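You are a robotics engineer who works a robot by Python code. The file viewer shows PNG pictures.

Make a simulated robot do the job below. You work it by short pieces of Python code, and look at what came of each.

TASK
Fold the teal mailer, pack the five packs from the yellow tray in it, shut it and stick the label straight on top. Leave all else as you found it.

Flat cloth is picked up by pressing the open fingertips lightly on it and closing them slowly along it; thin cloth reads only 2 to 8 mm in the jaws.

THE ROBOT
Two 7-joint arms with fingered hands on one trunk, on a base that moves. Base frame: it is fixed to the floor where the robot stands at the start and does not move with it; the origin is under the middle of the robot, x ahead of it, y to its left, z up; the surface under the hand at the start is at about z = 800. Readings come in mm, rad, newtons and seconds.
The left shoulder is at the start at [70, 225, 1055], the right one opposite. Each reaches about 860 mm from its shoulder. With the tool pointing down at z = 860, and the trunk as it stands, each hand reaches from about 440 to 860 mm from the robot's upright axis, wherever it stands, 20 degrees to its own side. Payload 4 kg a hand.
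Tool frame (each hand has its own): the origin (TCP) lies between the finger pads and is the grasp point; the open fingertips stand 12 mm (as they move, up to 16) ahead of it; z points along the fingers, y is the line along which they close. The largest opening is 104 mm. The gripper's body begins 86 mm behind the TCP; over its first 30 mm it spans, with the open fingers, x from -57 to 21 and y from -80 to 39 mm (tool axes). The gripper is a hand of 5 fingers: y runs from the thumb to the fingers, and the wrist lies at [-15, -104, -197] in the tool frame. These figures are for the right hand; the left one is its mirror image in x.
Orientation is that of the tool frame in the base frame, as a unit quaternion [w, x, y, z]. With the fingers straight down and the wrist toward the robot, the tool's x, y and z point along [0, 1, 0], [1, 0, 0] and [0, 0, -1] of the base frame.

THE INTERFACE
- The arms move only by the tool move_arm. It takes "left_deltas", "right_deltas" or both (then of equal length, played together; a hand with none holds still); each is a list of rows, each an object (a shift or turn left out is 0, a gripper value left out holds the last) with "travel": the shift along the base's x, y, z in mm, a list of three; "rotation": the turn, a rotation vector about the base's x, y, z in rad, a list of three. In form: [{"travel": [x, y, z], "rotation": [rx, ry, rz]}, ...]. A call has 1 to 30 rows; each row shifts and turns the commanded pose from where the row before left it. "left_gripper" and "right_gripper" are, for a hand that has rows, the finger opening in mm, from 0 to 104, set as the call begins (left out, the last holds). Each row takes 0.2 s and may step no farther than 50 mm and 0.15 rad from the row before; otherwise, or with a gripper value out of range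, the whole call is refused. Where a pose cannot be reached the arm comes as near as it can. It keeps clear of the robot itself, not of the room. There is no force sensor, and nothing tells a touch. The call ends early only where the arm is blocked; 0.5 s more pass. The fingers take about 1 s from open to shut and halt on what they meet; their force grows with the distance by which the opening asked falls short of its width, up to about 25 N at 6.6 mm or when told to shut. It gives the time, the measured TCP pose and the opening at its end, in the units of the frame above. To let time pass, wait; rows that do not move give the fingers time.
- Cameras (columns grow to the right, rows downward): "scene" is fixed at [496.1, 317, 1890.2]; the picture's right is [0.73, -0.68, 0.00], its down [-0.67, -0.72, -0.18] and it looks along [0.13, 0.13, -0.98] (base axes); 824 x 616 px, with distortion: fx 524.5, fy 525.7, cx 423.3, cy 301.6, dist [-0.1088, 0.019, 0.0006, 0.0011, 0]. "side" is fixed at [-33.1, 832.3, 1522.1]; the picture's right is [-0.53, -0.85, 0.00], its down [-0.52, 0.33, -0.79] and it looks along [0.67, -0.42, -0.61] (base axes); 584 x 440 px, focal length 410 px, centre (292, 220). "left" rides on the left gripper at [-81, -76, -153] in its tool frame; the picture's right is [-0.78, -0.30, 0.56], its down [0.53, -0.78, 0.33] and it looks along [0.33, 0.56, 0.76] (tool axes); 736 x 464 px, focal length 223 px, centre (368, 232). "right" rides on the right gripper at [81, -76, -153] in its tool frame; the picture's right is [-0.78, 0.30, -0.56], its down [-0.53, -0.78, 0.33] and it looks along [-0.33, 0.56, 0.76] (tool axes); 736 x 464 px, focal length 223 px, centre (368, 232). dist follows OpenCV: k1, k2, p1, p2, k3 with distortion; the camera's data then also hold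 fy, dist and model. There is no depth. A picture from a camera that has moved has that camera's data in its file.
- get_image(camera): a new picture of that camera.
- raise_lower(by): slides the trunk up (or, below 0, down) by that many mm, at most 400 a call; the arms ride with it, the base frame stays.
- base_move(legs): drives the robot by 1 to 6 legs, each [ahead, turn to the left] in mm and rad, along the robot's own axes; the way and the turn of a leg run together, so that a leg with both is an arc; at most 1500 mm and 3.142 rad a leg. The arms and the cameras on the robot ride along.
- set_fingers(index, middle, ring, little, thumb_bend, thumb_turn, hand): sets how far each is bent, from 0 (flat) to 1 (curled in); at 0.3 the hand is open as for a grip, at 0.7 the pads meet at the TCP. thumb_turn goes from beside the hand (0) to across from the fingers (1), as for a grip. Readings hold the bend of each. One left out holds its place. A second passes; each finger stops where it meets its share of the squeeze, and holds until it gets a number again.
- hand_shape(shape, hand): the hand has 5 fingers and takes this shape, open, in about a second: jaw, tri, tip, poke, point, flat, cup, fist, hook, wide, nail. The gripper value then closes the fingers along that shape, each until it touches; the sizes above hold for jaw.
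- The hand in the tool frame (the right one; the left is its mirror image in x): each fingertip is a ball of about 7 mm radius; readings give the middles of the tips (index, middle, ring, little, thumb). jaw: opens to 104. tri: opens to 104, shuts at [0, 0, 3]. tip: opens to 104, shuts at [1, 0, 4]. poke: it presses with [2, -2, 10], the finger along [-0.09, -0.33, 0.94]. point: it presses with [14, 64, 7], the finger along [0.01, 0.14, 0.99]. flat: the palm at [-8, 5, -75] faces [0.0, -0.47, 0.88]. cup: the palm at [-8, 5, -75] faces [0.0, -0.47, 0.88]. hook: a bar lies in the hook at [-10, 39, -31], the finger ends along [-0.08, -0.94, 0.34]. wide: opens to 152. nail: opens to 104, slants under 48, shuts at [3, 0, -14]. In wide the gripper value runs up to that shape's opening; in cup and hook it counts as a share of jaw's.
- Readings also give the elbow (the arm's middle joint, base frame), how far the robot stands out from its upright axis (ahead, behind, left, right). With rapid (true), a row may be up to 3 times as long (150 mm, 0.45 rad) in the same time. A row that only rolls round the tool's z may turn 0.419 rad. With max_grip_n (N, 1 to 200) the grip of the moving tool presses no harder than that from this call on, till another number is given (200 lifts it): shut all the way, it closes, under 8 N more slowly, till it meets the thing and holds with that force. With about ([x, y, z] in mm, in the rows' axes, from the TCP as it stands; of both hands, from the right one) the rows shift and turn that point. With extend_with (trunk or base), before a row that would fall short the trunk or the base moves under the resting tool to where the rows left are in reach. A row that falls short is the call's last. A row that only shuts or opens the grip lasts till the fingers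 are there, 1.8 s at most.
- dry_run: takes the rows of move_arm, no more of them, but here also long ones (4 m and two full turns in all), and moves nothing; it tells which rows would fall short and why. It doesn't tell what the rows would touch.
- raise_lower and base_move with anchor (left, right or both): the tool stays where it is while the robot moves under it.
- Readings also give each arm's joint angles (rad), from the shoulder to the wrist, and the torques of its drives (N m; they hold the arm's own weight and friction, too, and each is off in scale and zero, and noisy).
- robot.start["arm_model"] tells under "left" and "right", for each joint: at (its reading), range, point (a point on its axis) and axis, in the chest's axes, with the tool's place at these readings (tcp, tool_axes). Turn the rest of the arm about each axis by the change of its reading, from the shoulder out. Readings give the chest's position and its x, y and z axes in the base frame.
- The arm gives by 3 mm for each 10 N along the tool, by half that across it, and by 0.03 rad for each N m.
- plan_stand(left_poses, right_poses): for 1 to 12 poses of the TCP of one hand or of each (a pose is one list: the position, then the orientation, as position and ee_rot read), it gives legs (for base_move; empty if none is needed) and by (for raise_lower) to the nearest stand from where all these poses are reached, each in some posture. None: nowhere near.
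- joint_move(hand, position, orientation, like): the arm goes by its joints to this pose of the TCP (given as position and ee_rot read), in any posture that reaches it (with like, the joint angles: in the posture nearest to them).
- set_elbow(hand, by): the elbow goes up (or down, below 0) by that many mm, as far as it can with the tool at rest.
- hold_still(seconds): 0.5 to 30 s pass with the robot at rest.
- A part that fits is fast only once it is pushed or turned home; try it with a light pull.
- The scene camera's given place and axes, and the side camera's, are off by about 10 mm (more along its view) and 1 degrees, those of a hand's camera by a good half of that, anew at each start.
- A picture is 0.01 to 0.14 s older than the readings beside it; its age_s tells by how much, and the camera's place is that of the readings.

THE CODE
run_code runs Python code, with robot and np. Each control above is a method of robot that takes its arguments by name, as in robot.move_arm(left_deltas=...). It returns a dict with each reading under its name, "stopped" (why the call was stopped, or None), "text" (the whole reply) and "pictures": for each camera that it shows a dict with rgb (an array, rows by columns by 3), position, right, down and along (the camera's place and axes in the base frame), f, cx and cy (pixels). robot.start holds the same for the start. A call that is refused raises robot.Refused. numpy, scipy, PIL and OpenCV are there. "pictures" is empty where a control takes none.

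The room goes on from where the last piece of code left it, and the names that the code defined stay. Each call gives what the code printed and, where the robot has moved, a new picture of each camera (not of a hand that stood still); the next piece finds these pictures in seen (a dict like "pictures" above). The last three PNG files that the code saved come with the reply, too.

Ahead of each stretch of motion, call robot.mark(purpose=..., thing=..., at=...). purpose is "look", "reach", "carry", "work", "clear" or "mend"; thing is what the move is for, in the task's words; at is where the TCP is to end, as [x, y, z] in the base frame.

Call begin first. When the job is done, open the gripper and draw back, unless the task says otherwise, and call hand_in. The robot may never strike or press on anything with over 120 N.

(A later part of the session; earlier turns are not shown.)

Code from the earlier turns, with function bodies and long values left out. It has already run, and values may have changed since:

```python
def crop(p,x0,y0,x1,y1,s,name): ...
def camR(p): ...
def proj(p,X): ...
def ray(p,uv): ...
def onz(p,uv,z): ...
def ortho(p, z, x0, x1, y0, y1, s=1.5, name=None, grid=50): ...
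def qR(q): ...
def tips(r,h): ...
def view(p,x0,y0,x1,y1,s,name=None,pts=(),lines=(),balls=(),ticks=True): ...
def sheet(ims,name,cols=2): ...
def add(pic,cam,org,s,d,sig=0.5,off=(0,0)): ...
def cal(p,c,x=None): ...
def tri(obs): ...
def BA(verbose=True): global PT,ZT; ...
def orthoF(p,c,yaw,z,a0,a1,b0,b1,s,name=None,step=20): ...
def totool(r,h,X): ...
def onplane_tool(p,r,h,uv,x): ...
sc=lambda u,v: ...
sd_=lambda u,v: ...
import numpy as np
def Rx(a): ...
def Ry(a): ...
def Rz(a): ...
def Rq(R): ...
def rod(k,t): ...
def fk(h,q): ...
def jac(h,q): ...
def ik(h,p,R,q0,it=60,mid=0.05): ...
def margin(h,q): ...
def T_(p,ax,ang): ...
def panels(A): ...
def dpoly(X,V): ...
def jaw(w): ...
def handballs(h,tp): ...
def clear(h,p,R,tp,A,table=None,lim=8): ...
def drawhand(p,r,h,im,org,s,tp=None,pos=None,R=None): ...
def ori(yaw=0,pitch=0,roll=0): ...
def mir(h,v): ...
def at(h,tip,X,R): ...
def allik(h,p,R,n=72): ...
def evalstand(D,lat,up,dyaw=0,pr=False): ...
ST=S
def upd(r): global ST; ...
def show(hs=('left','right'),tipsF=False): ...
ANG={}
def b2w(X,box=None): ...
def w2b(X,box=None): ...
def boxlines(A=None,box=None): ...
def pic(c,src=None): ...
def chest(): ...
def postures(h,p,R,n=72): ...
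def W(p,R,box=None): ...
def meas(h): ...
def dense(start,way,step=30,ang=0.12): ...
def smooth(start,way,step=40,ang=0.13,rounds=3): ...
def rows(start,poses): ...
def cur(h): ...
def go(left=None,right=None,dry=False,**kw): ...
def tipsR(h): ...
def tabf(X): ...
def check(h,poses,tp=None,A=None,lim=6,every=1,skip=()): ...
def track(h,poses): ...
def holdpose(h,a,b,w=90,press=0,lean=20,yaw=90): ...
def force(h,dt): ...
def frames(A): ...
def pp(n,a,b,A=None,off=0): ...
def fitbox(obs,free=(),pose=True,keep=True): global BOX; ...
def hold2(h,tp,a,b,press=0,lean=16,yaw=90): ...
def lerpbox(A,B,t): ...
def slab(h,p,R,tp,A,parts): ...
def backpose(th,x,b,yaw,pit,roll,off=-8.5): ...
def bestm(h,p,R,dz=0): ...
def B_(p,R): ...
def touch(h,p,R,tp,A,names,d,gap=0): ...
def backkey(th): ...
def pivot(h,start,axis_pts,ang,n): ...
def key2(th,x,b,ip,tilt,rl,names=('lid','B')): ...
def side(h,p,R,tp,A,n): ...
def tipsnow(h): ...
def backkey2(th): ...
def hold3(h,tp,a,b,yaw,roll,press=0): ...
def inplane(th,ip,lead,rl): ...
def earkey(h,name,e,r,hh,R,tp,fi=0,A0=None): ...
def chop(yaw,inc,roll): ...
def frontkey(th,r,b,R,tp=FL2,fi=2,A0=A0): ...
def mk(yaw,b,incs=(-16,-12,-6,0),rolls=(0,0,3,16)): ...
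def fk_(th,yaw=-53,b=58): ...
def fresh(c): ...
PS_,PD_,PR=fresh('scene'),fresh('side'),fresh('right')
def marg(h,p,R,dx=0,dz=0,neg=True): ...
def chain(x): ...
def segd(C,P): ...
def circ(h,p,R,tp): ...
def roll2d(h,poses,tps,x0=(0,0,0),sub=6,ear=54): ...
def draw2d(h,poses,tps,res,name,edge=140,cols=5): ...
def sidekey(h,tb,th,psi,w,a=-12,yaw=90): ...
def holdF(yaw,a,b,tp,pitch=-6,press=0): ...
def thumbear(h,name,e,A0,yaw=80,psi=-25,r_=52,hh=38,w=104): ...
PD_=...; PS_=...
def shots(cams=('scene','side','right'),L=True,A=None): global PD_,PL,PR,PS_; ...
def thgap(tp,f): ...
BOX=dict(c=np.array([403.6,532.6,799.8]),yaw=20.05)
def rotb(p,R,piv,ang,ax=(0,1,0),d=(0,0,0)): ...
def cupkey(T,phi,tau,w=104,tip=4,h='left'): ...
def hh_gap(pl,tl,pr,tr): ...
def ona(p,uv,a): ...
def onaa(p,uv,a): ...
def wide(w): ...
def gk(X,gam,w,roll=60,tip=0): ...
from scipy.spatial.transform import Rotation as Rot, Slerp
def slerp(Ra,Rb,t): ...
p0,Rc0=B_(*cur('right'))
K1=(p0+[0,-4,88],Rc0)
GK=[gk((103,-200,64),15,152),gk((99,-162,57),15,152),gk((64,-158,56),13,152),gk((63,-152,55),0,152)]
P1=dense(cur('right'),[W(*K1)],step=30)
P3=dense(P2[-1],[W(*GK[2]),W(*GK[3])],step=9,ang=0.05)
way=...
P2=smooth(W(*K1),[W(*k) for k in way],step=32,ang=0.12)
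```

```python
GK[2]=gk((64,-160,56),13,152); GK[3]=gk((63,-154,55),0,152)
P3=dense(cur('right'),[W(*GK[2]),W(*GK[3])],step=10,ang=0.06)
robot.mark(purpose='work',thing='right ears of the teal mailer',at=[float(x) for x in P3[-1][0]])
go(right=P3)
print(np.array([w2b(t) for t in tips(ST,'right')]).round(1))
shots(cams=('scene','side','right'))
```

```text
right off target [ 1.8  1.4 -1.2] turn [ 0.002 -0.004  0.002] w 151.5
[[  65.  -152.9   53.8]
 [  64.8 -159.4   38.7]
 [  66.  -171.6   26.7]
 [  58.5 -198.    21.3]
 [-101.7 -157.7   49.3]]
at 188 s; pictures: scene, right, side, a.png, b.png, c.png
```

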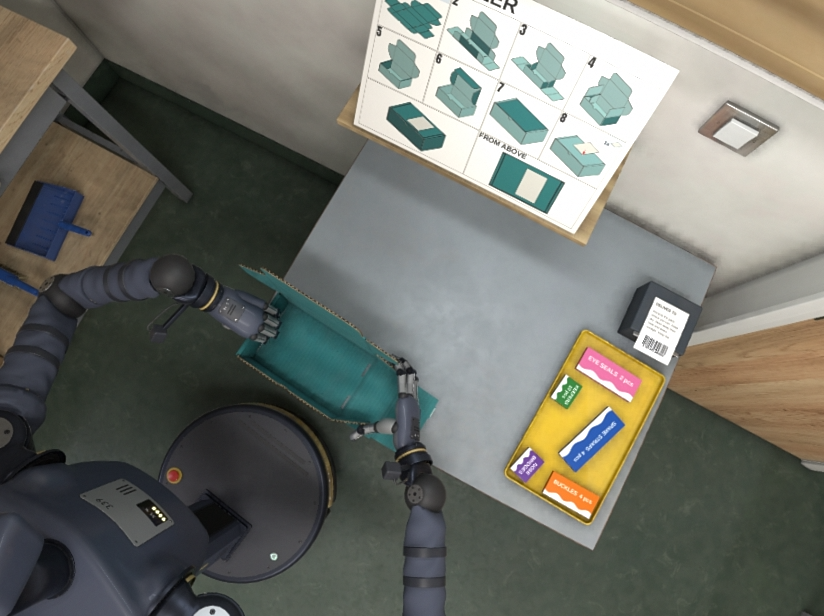

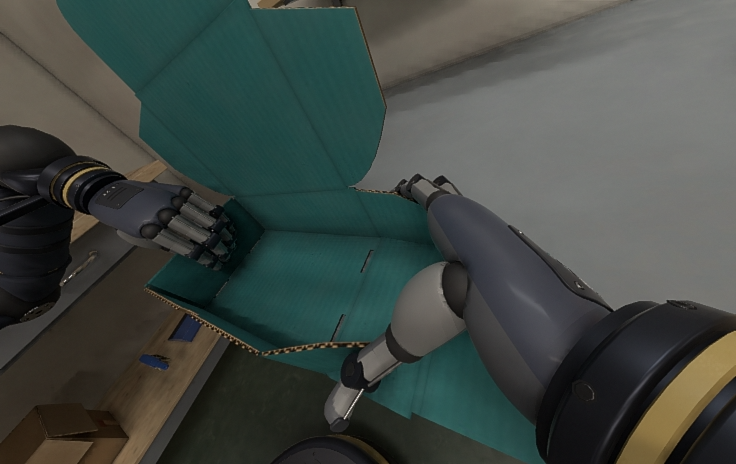

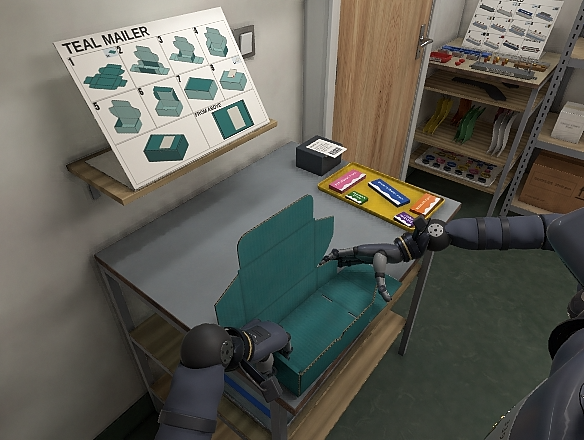

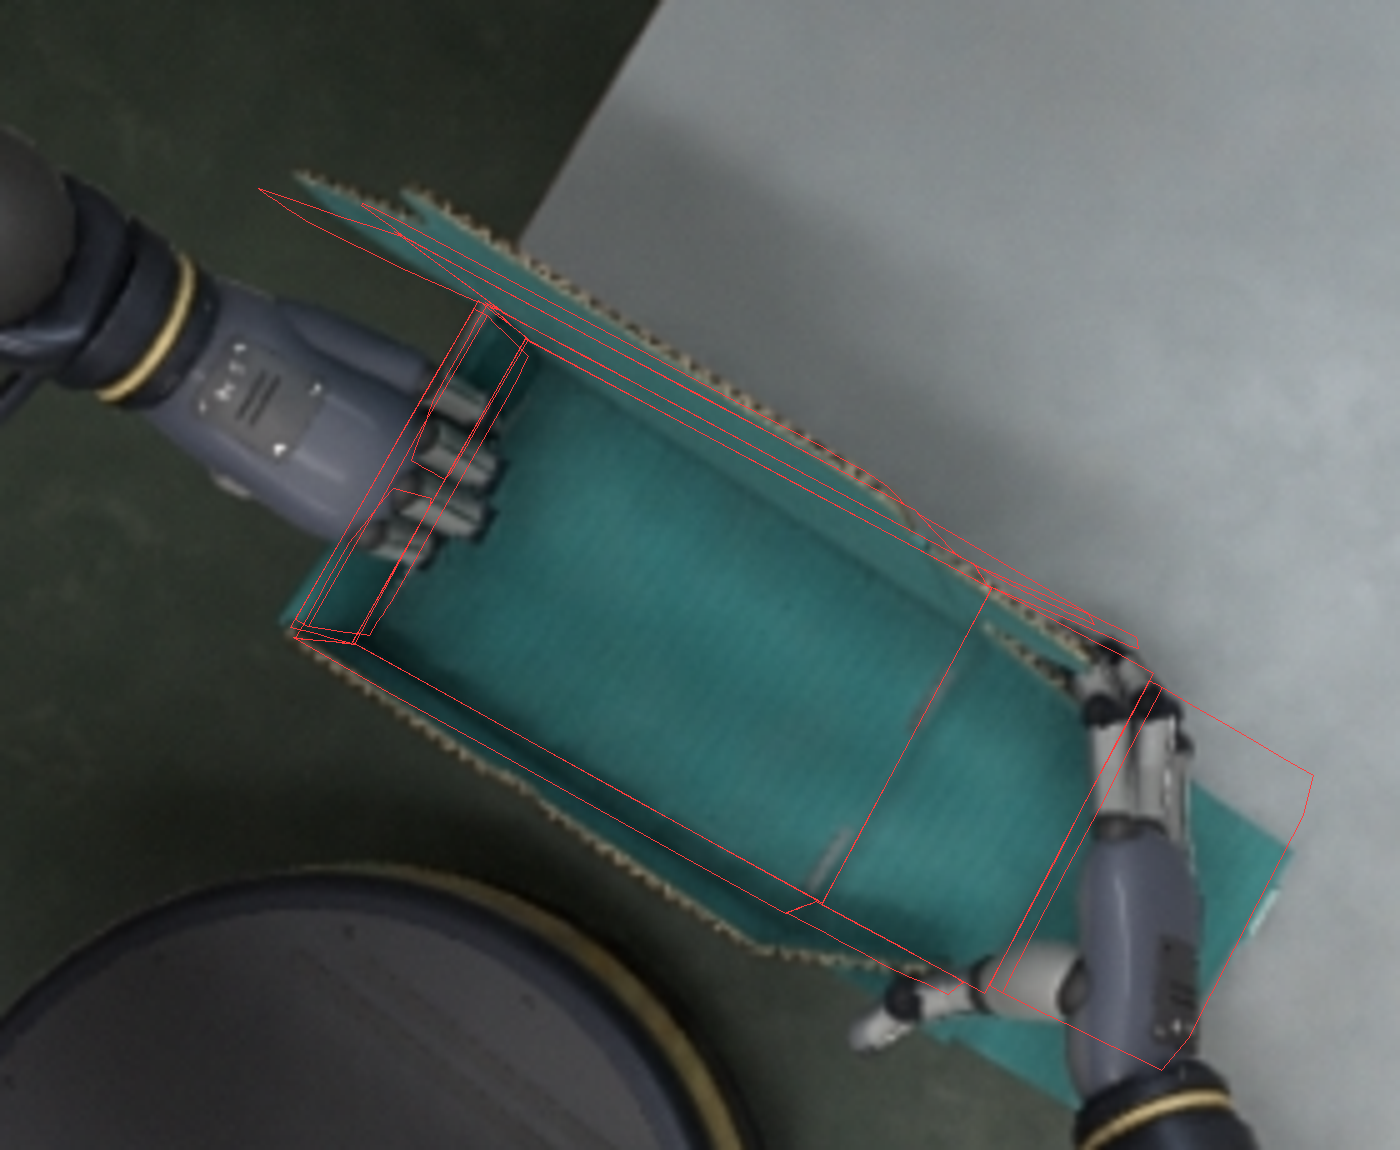

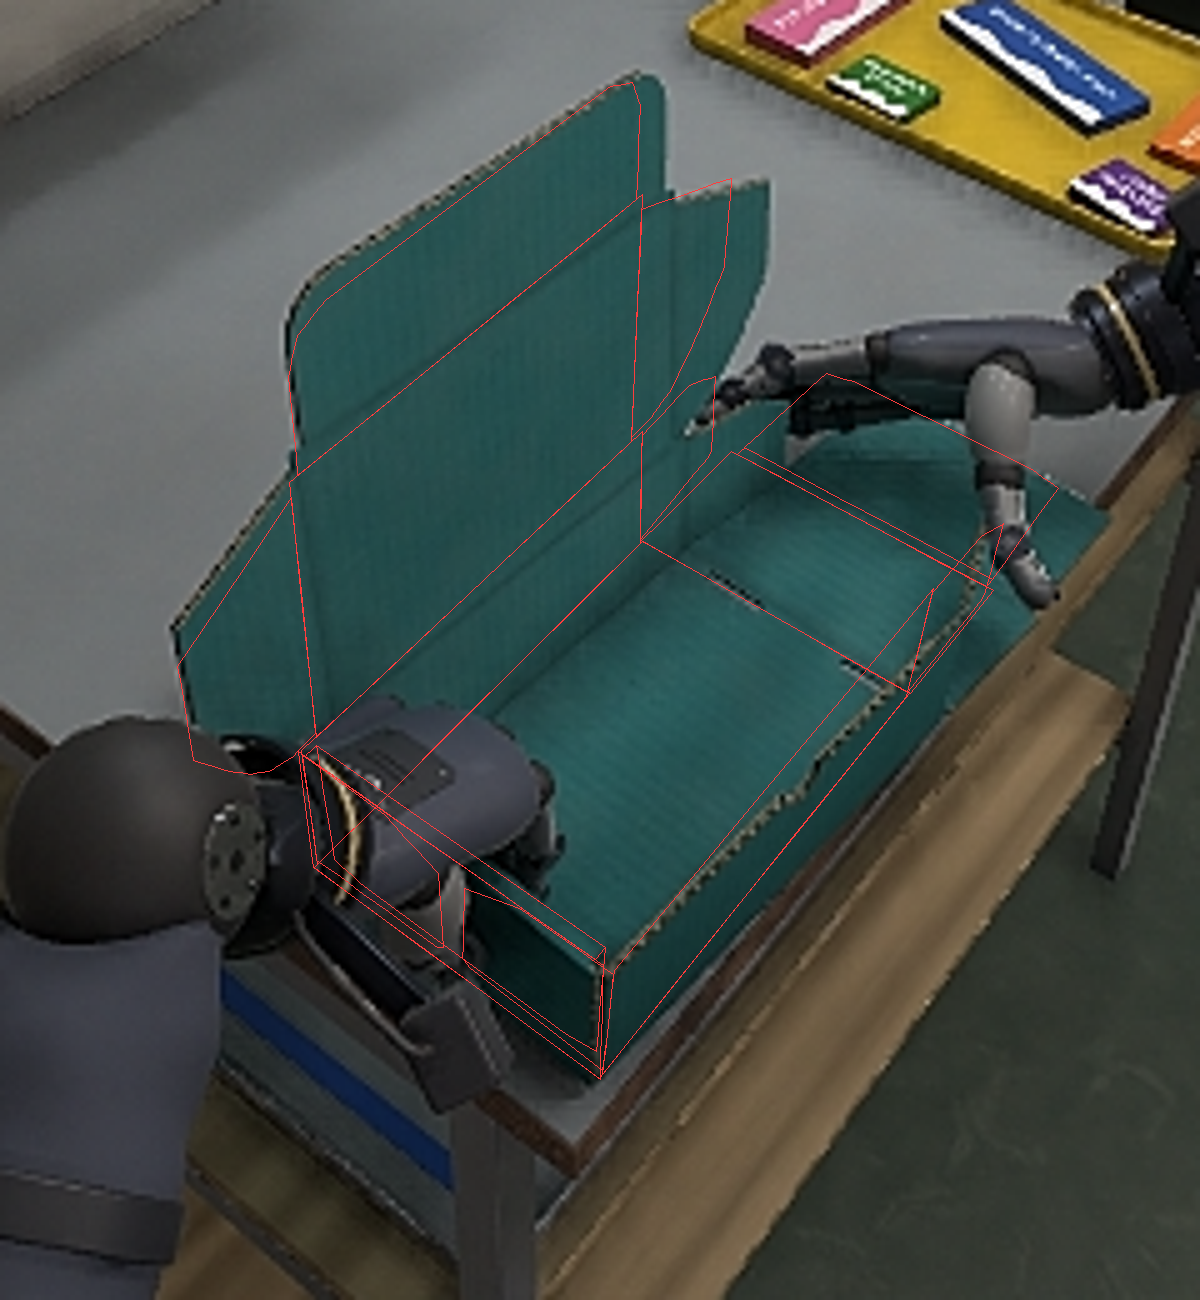

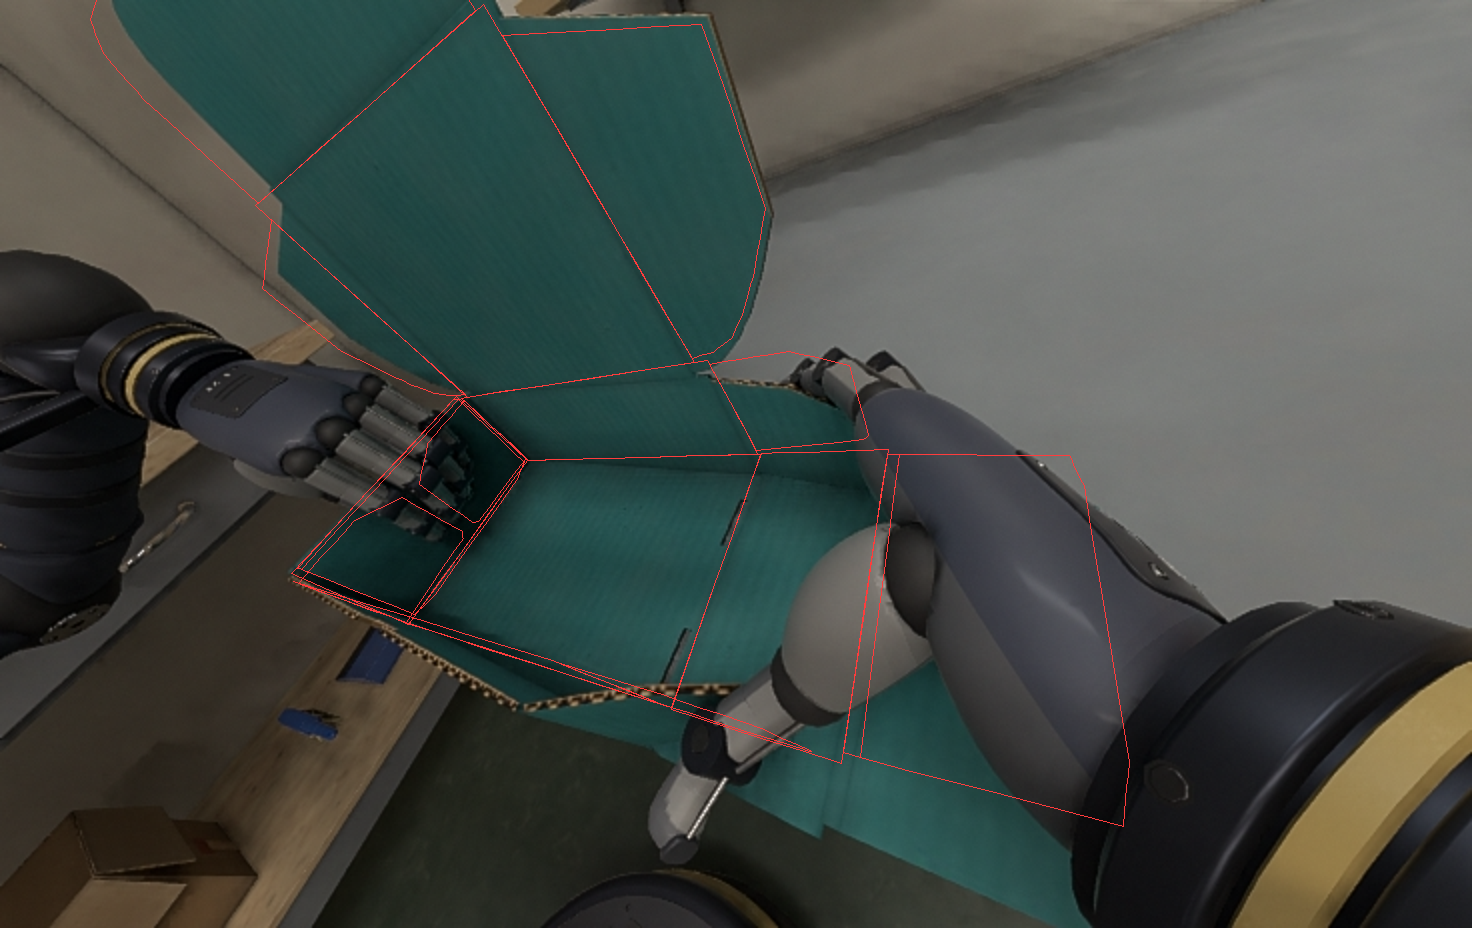

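```python
print(list(panels(ANG).keys()))
obs=[(PS_,(180,230),5,[('iR',70,-264,1293,853),('F',-144.5,-110,760,950),('B',144.5,-110,985,624),('F',-144.5,110,288,634)]),
     (PD_,(180,180),5,[('iR',-70,-264,1110,517),('F',-144.5,110,612,966)]),
     (PR,(0,0),2,[('F',-144.5,-110,517,708),('oR',-72,-187,822,837)])]
try:
    print(fitbox(obs,free=(),pose=True))
except Exception as e:
    import traceback; traceback.print_exc()
print(BOX,ANG)
```

```text
['floor', 'F', 'B', 'lid', 'tuck', 'eFL', 'eBL', 'dL', 'oL', 'sL', 'iL', 'eFR', 'eBR', 'dR', 'oR', 'sR', 'iR']
fit [398.1 526.7 799.8] 15.41 table p,q [ 74.8 141.4] {} res [3.4 0.6 3.  0.9 1.8 1.7 1.9 0.1]
None
{'c': array([398.09610405, 526.70015482, 799.8       ]), 'yaw': np.float64(15.405492151122733)} {'B': 89, 'lid': 1.5, 'dL': 7, 'dR': np.float64(1.4965987088613546), 'eBL': 90, 'eBR': np.float64(-5.0257013327088815), 'F': 87, 'eFL': 90, 'eFR': 0, 'oL': 90, 'sL': 90, 'iL': 90}
at 188 s; pictures: none, as the robot has not moved
```

```python
def boxabout(c,yaw,piv,newyaw):
    P=c+Rz(yaw)@np.array([*piv,0.]); return P-Rz(newyaw)@np.array([*piv,0.])
BOX['c']=boxabout(BOX['c'],BOX['yaw'],(-14,109.5),18.0); BOX['yaw']=18.0
print(BOX, B_(*meas('left'))[0].round(1))
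C1=gk((29,-146,51),-4,44); C2=gk((29,-109,51),-4,44)
for k,e in ((C1,60),(C2,104)):
    A=dict(ANG,eFR=e,eBR=e)
    print(k[0].round(1),(k[0]+wide(44)@k[1].T).round(0).tolist(), clear('right',*k,wide(44),A,tabf,14))
print(B_(*cur('right'))[0].round(1))
P=dense(cur('right'),[W(*C1)],step=3.5)
print(len(P)); track('right',P+dense(P[-1],[W(*C2)],step=6))
```

```text
{'c': array([402.66276283, 528.73228371, 799.8       ]), 'yaw': 18.0} [-14.5 114.4  33.1]
[  -0.4 -150.1   47.6] [[29.0, -146.0, 51.0], [28.0, -154.0, 36.0], [29.0, -166.0, 24.0], [27.0, -186.0, 18.0], [-30.0, -146.0, 46.0]] [(0.9, 'th', 'eFR'), (1.2, 'f0', 'eBR'), (8.1, 'f1', 'eBR'), (9.3, 'f3', 'oR'), (9.4, 'f3', 'sR'), (10.6, 'f3', 'iR'), (11.3, 'f3', 'TABLE')]
[  -0.4 -113.1   47.6] [[29.0, -109.0, 51.0], [28.0, -117.0, 36.0], [29.0, -129.0, 24.0], [27.0, -149.0, 18.0], [-30.0, -109.0, 46.0]] [(1.5, 'th', 'eFR'), (1.6, 'f0', 'eBR'), (9.3, 'f3', 'oR'), (9.6, 'f1', 'eBR'), (11.3, 'f3', 'TABLE')]
[ -13.  -141.2   42.6]
5
right end q [ 0.86  1.26 -1.18  2.01  1.79 -0.28  0.66] least margin 0.5 elbow [186. -13. 992.]
at 188 s; pictures: none, as the robot has not moved
```

```python
robot.mark(purpose='work',thing='right ears of the teal mailer',at=[float(x) for x in W(*C2)[0]])
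go(right=P,right_gripper=44)
print(np.array([w2b(t) for t in tips(ST,'right')]).round(1))
ANG.update(eFR=60,eBR=60)
shots(cams=('scene','side','right'))
```

```text
right off target [1.5 1.1 0.3] turn [ 0.005 -0.     0.004] w 113.6
[[  58.2 -150.6   52.1]
 [  57.2 -156.5   37.7]
 [  65.3 -170.1   25.2]
 [  60.4 -195.    22.3]
 [ -44.3 -144.1   47.3]]
at 190 s; pictures: scene, right, side, a.png, b.png, c.png
```

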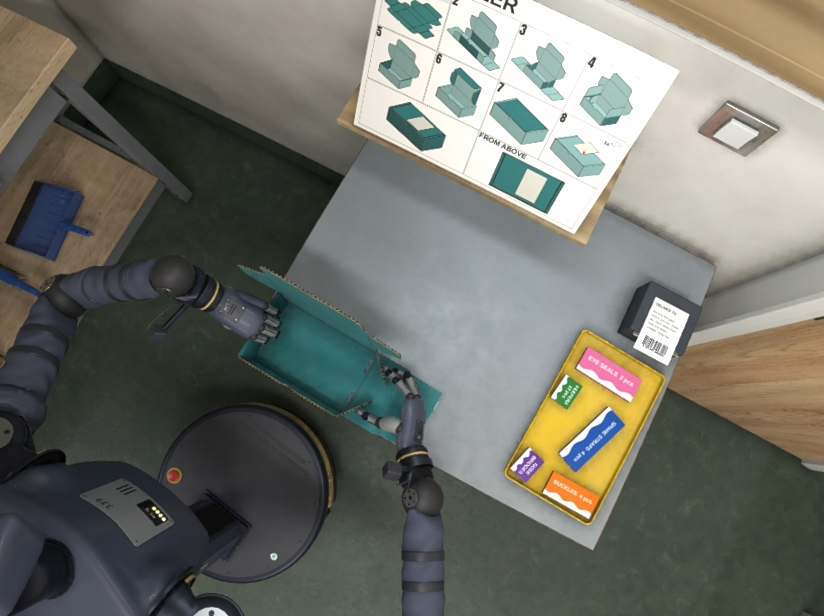

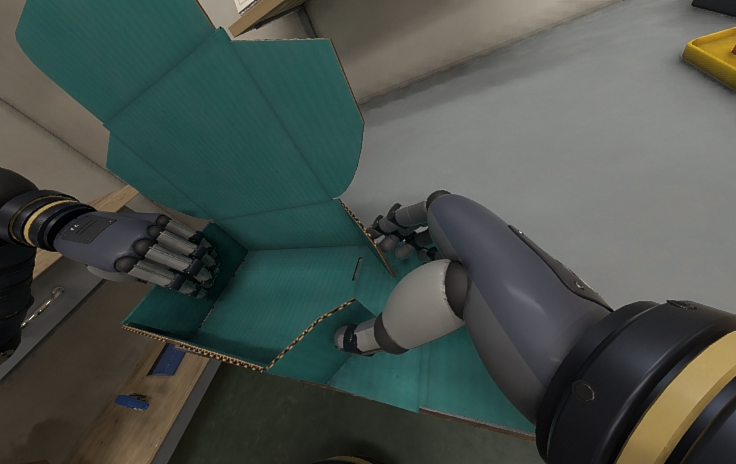

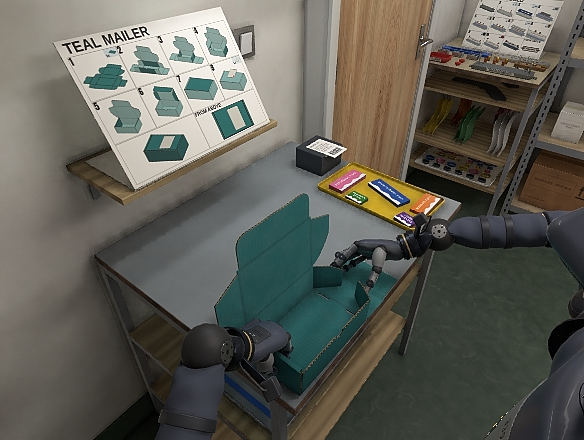

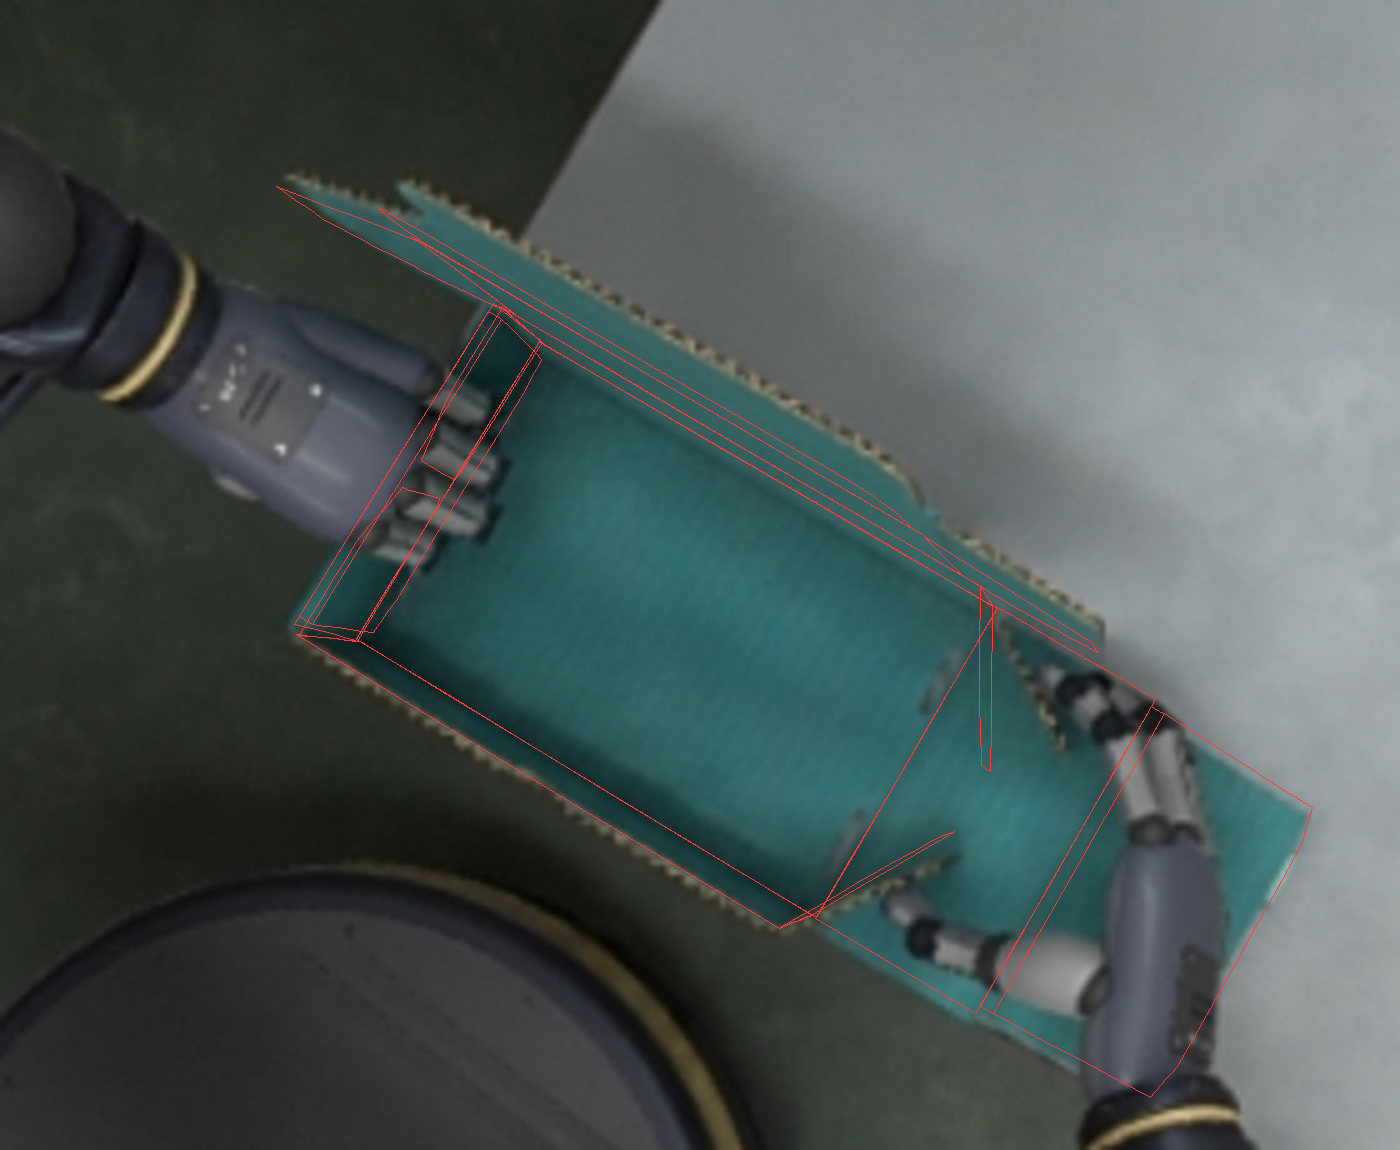

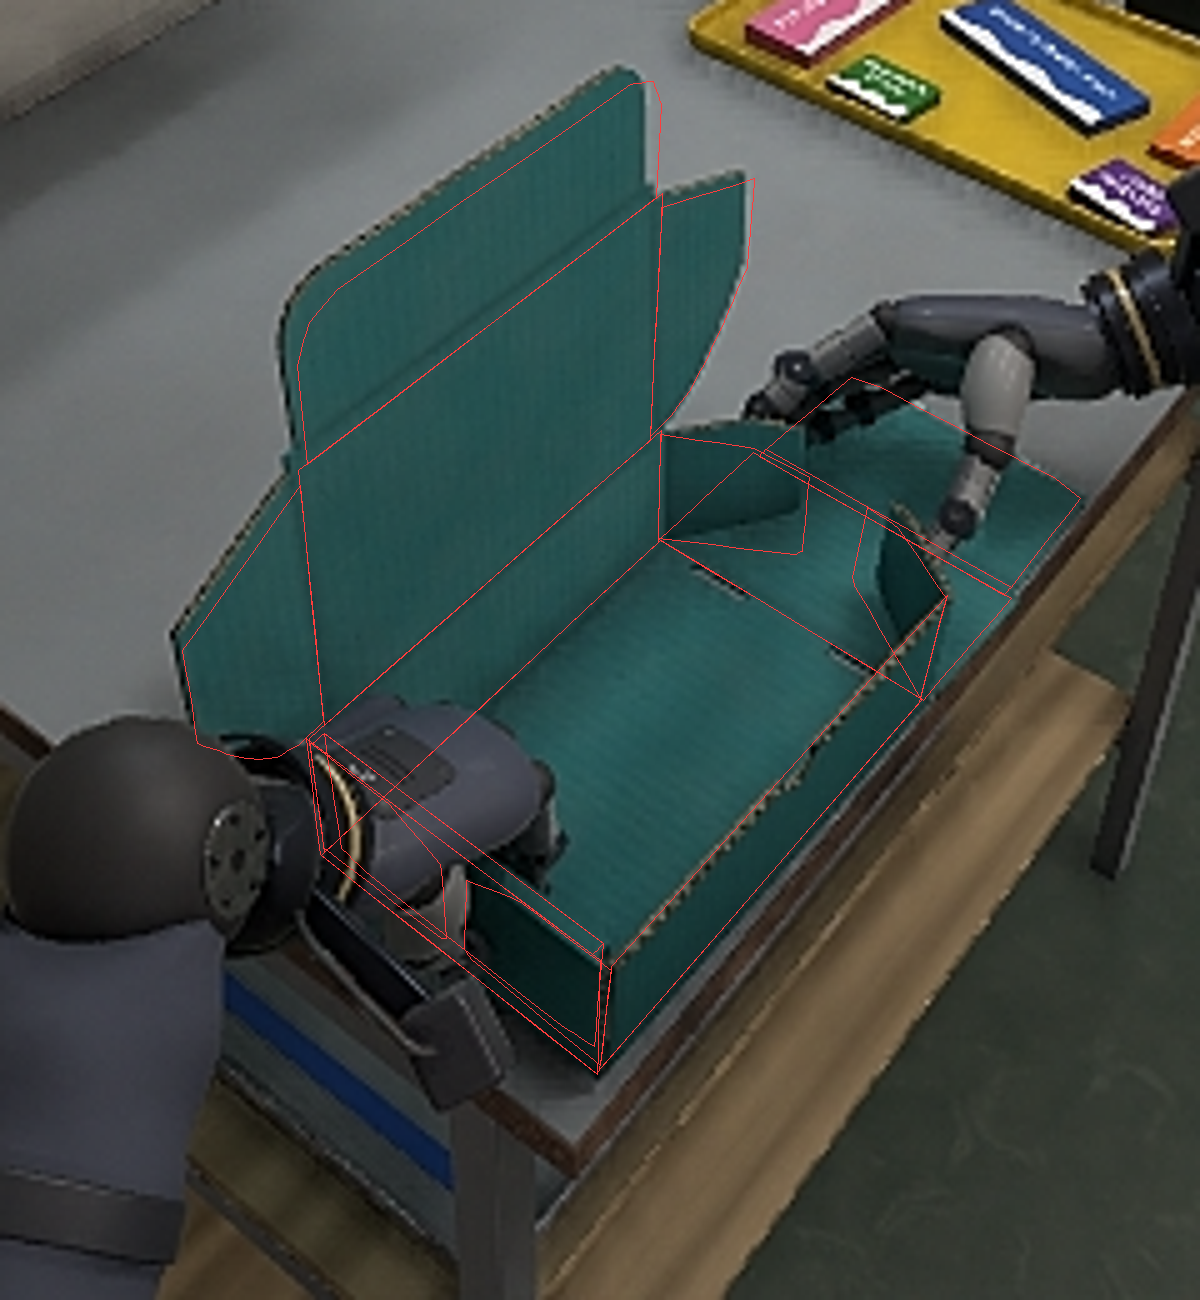

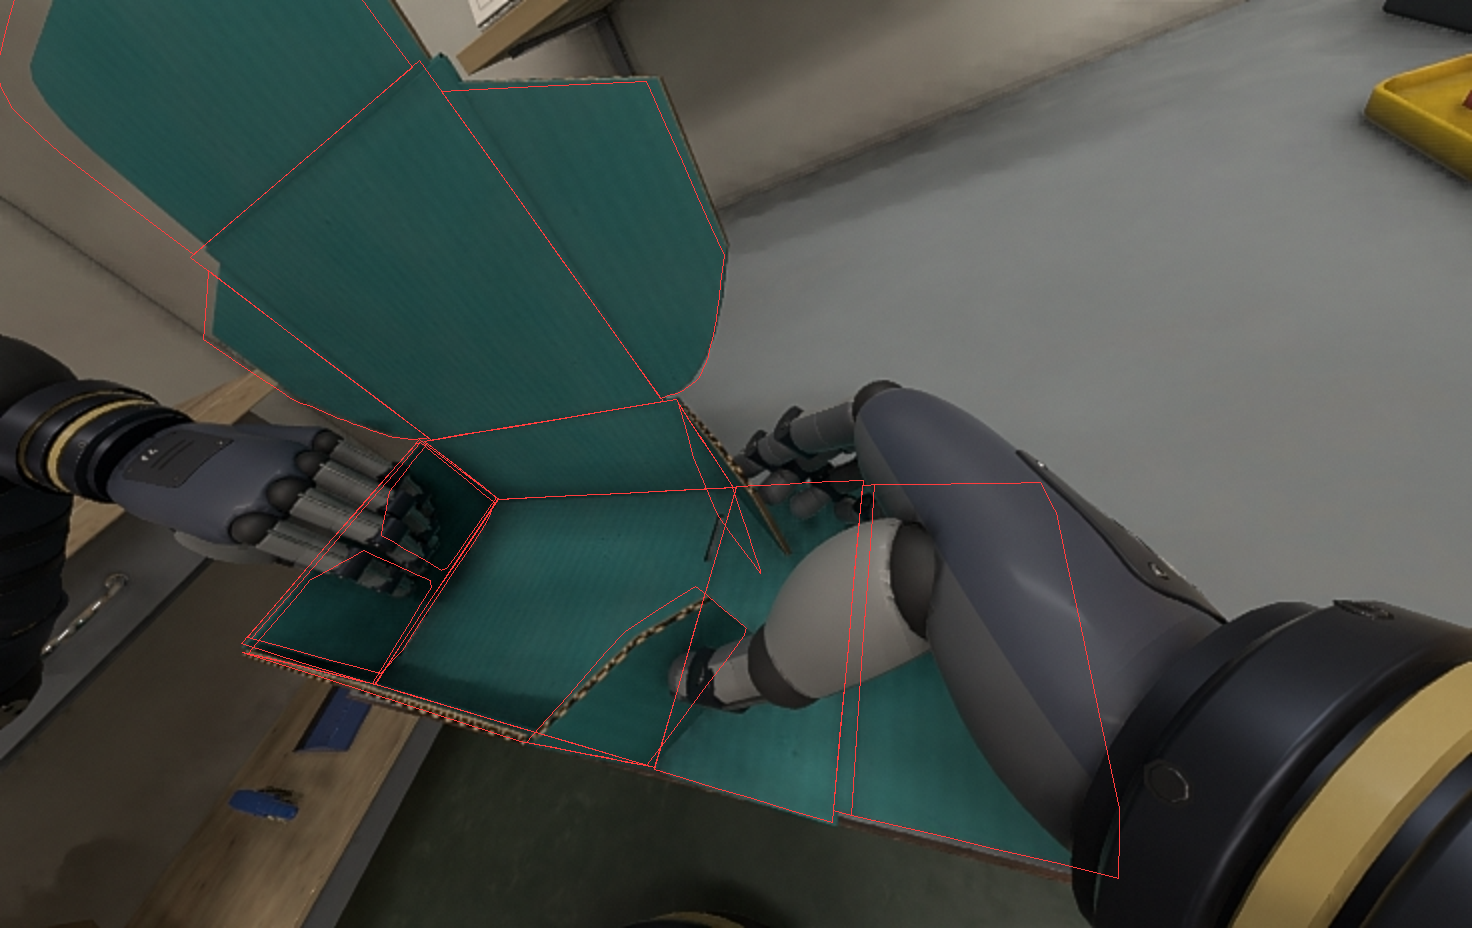

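```python
r=robot.hold_still(seconds=0.5); upd(r)
print(r['text'][:2500])
print(np.array([w2b(t) for t in tips(ST,'right')]).round(1))
```

```text
time: 190.3
left_position: [354.1, 633.0, 832.2]
left_ee_rot: [0.053, 0.984, 0.169, 0.011]
left_gripper_width: 13.3
left_shape: jaw
left_bend: [0.66, 0.67, 0.65, 0.64, 0.68, 1.0]
left_fingertips: [[-5.3, 12.9, 3.5], [11.1, 14.0, 1.2], [26.6, 15.3, -1.5], [43.0, 18.2, -13.1], [-0.3, -5.4, 0.8]]
left_joint angles: [0.85, 0.651, -0.789, 1.939, 1.442, -1.319, -0.449]
left_joint torques: [11.07, 2.85, 4.48, 1.62, -0.17, 0.2, -0.04]
left_elbow: [106.4, 941.0, 898.4]
right_position: [450.4, 387.0, 847.4]
right_ee_rot: [-0.396, 0.531, 0.682, 0.309]
right_gripper_width: 76.5
right_shape: wide
right_bend: [0.4, 0.46, 0.46, 0.46, 0.39, 0.99]
right_fingertips: [[6.7, 45.0, 3.7], [-11.2, 38.5, 3.0], [-27.2, 38.9, -0.7], [-42.1, 41.2, -12.2], [-1.2, -44.8, 4.6]]
right_joint angles: [0.862, 1.314, -1.183, 1.943, 2.192, -0.319, 0.264]
right_joint torques: [9.05, 7.24, 10.08, 4.27, -0.13, 0.2, 0.07]
right_elbow: [175.3, -21.2, 1004.5]
trunk travel left (down, up): [-559.0, 381.0]
robot x, y, heading: [-87.9, 474.6, 0.209]
stands out: [577.0, 270.0, 492.0, 610.0]
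chest position: [-86.6, 474.2, 1064.0]
chest axes: [[0.9783, 0.2072, 0.0004], [-0.2072, 0.9783, 0.0001], [-0.0004, -0.0002, 1.0]]
[[  46.9 -146.    51.6]
 [  39.8 -155.1   36.4]
 [  39.5 -166.2   24.4]
 [  40.6 -183.7   17.1]
 [ -42.9 -143.2   44.2]]
at 190 s; pictures: scene, right, side
```

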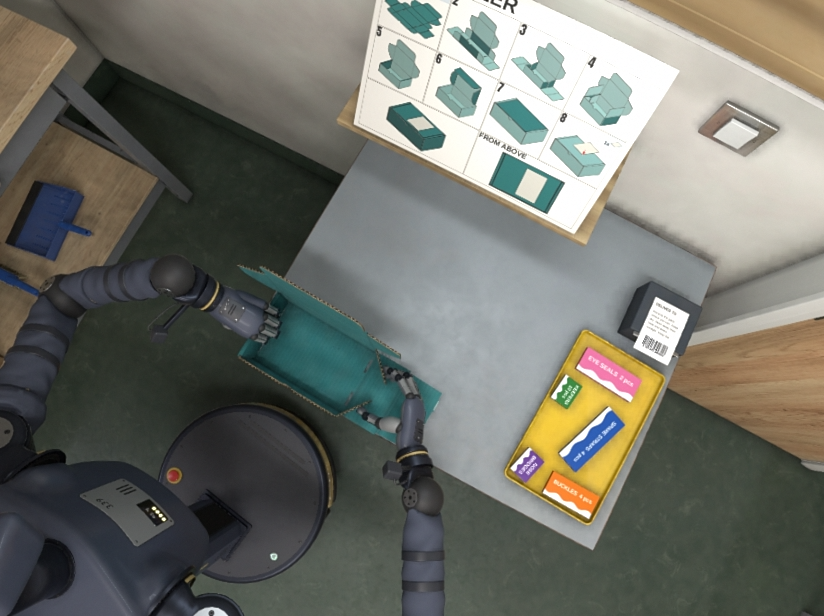

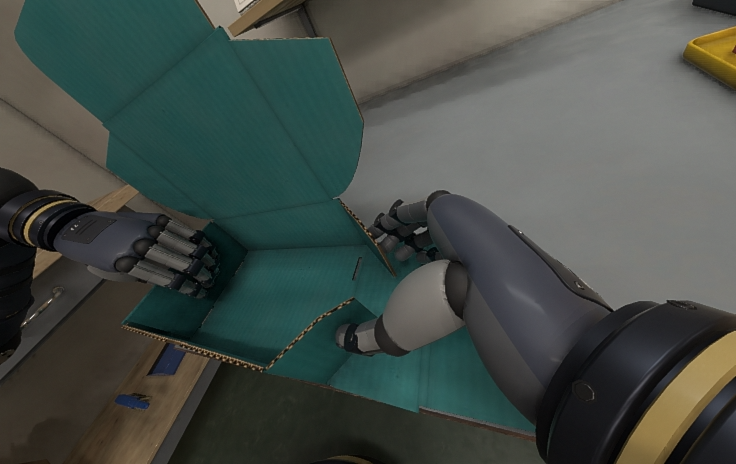

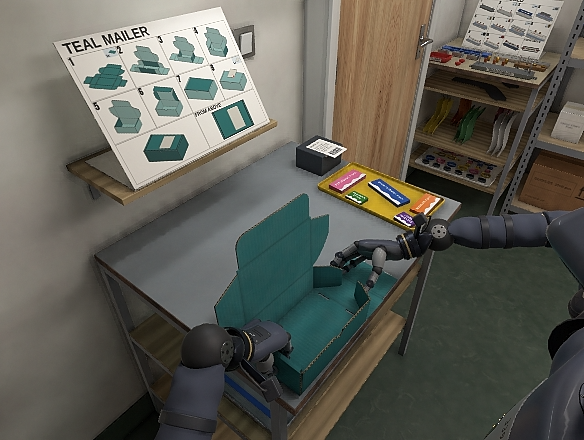

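```python
r=robot.hold_still(seconds=2); upd(r)
print(r['right_gripper_width'], r['right_bend'])
print(np.array([w2b(t) for t in tips(ST,'right')]).round(1))
```

```text
39.3 [0.52, 0.59, 0.59, 0.58, 0.55, 1.0]
[[  32.7 -146.    51.2]
 [  24.  -153.2   37.6]
 [  22.9 -164.7   24.6]
 [  25.1 -182.9   16.6]
 [ -25.2 -144.5   46. ]]
at 192 s; pictures: scene, right, side
```

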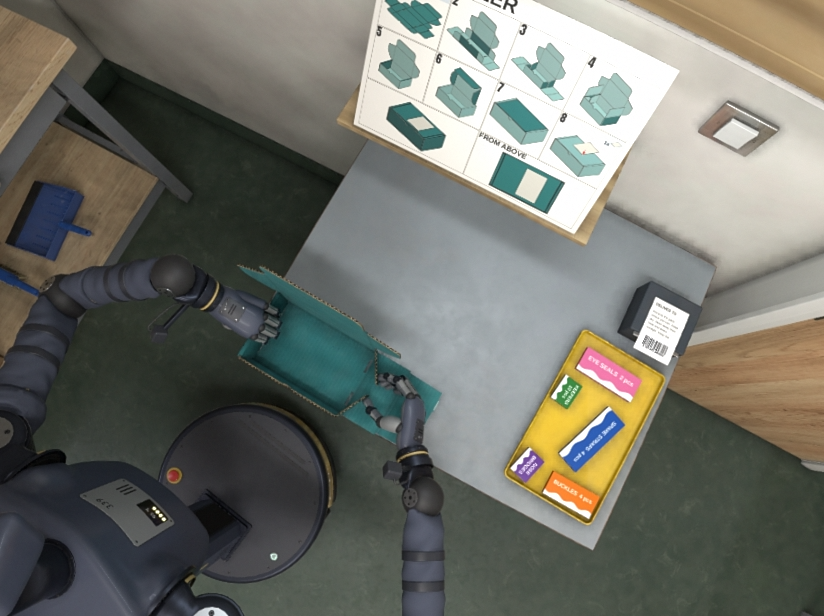

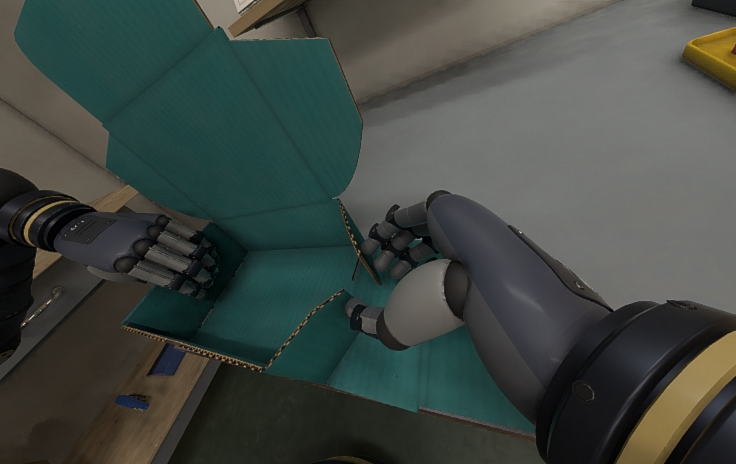

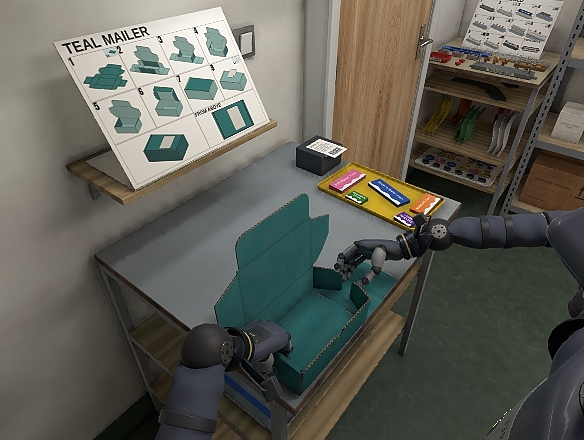

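```python
C3=(C1[0]+[0,40,0],C1[1])
P=dense(cur('right'),[W(*C3)],step=6)
go(right=P)
print(ST['right_gripper_width'],np.array([w2b(t) for t in tips(ST,'right')]).round(1))
ANG.update(eFR=106,eBR=106)
shots(cams=('scene','side','right'))
```

```text
right off target [ 0.9  2.4 -0.1] turn [0.005 0.001 0.001] w 40.8
40.8 [[  29.9 -103.8   50.8]
 [  29.9 -111.8   35.7]
 [  29.1 -123.6   24.2]
 [  31.3 -142.1   17.2]
 [ -27.1 -103.6   46.1]]
at 195 s; pictures: scene, right, side, a.png, b.png, c.png
```

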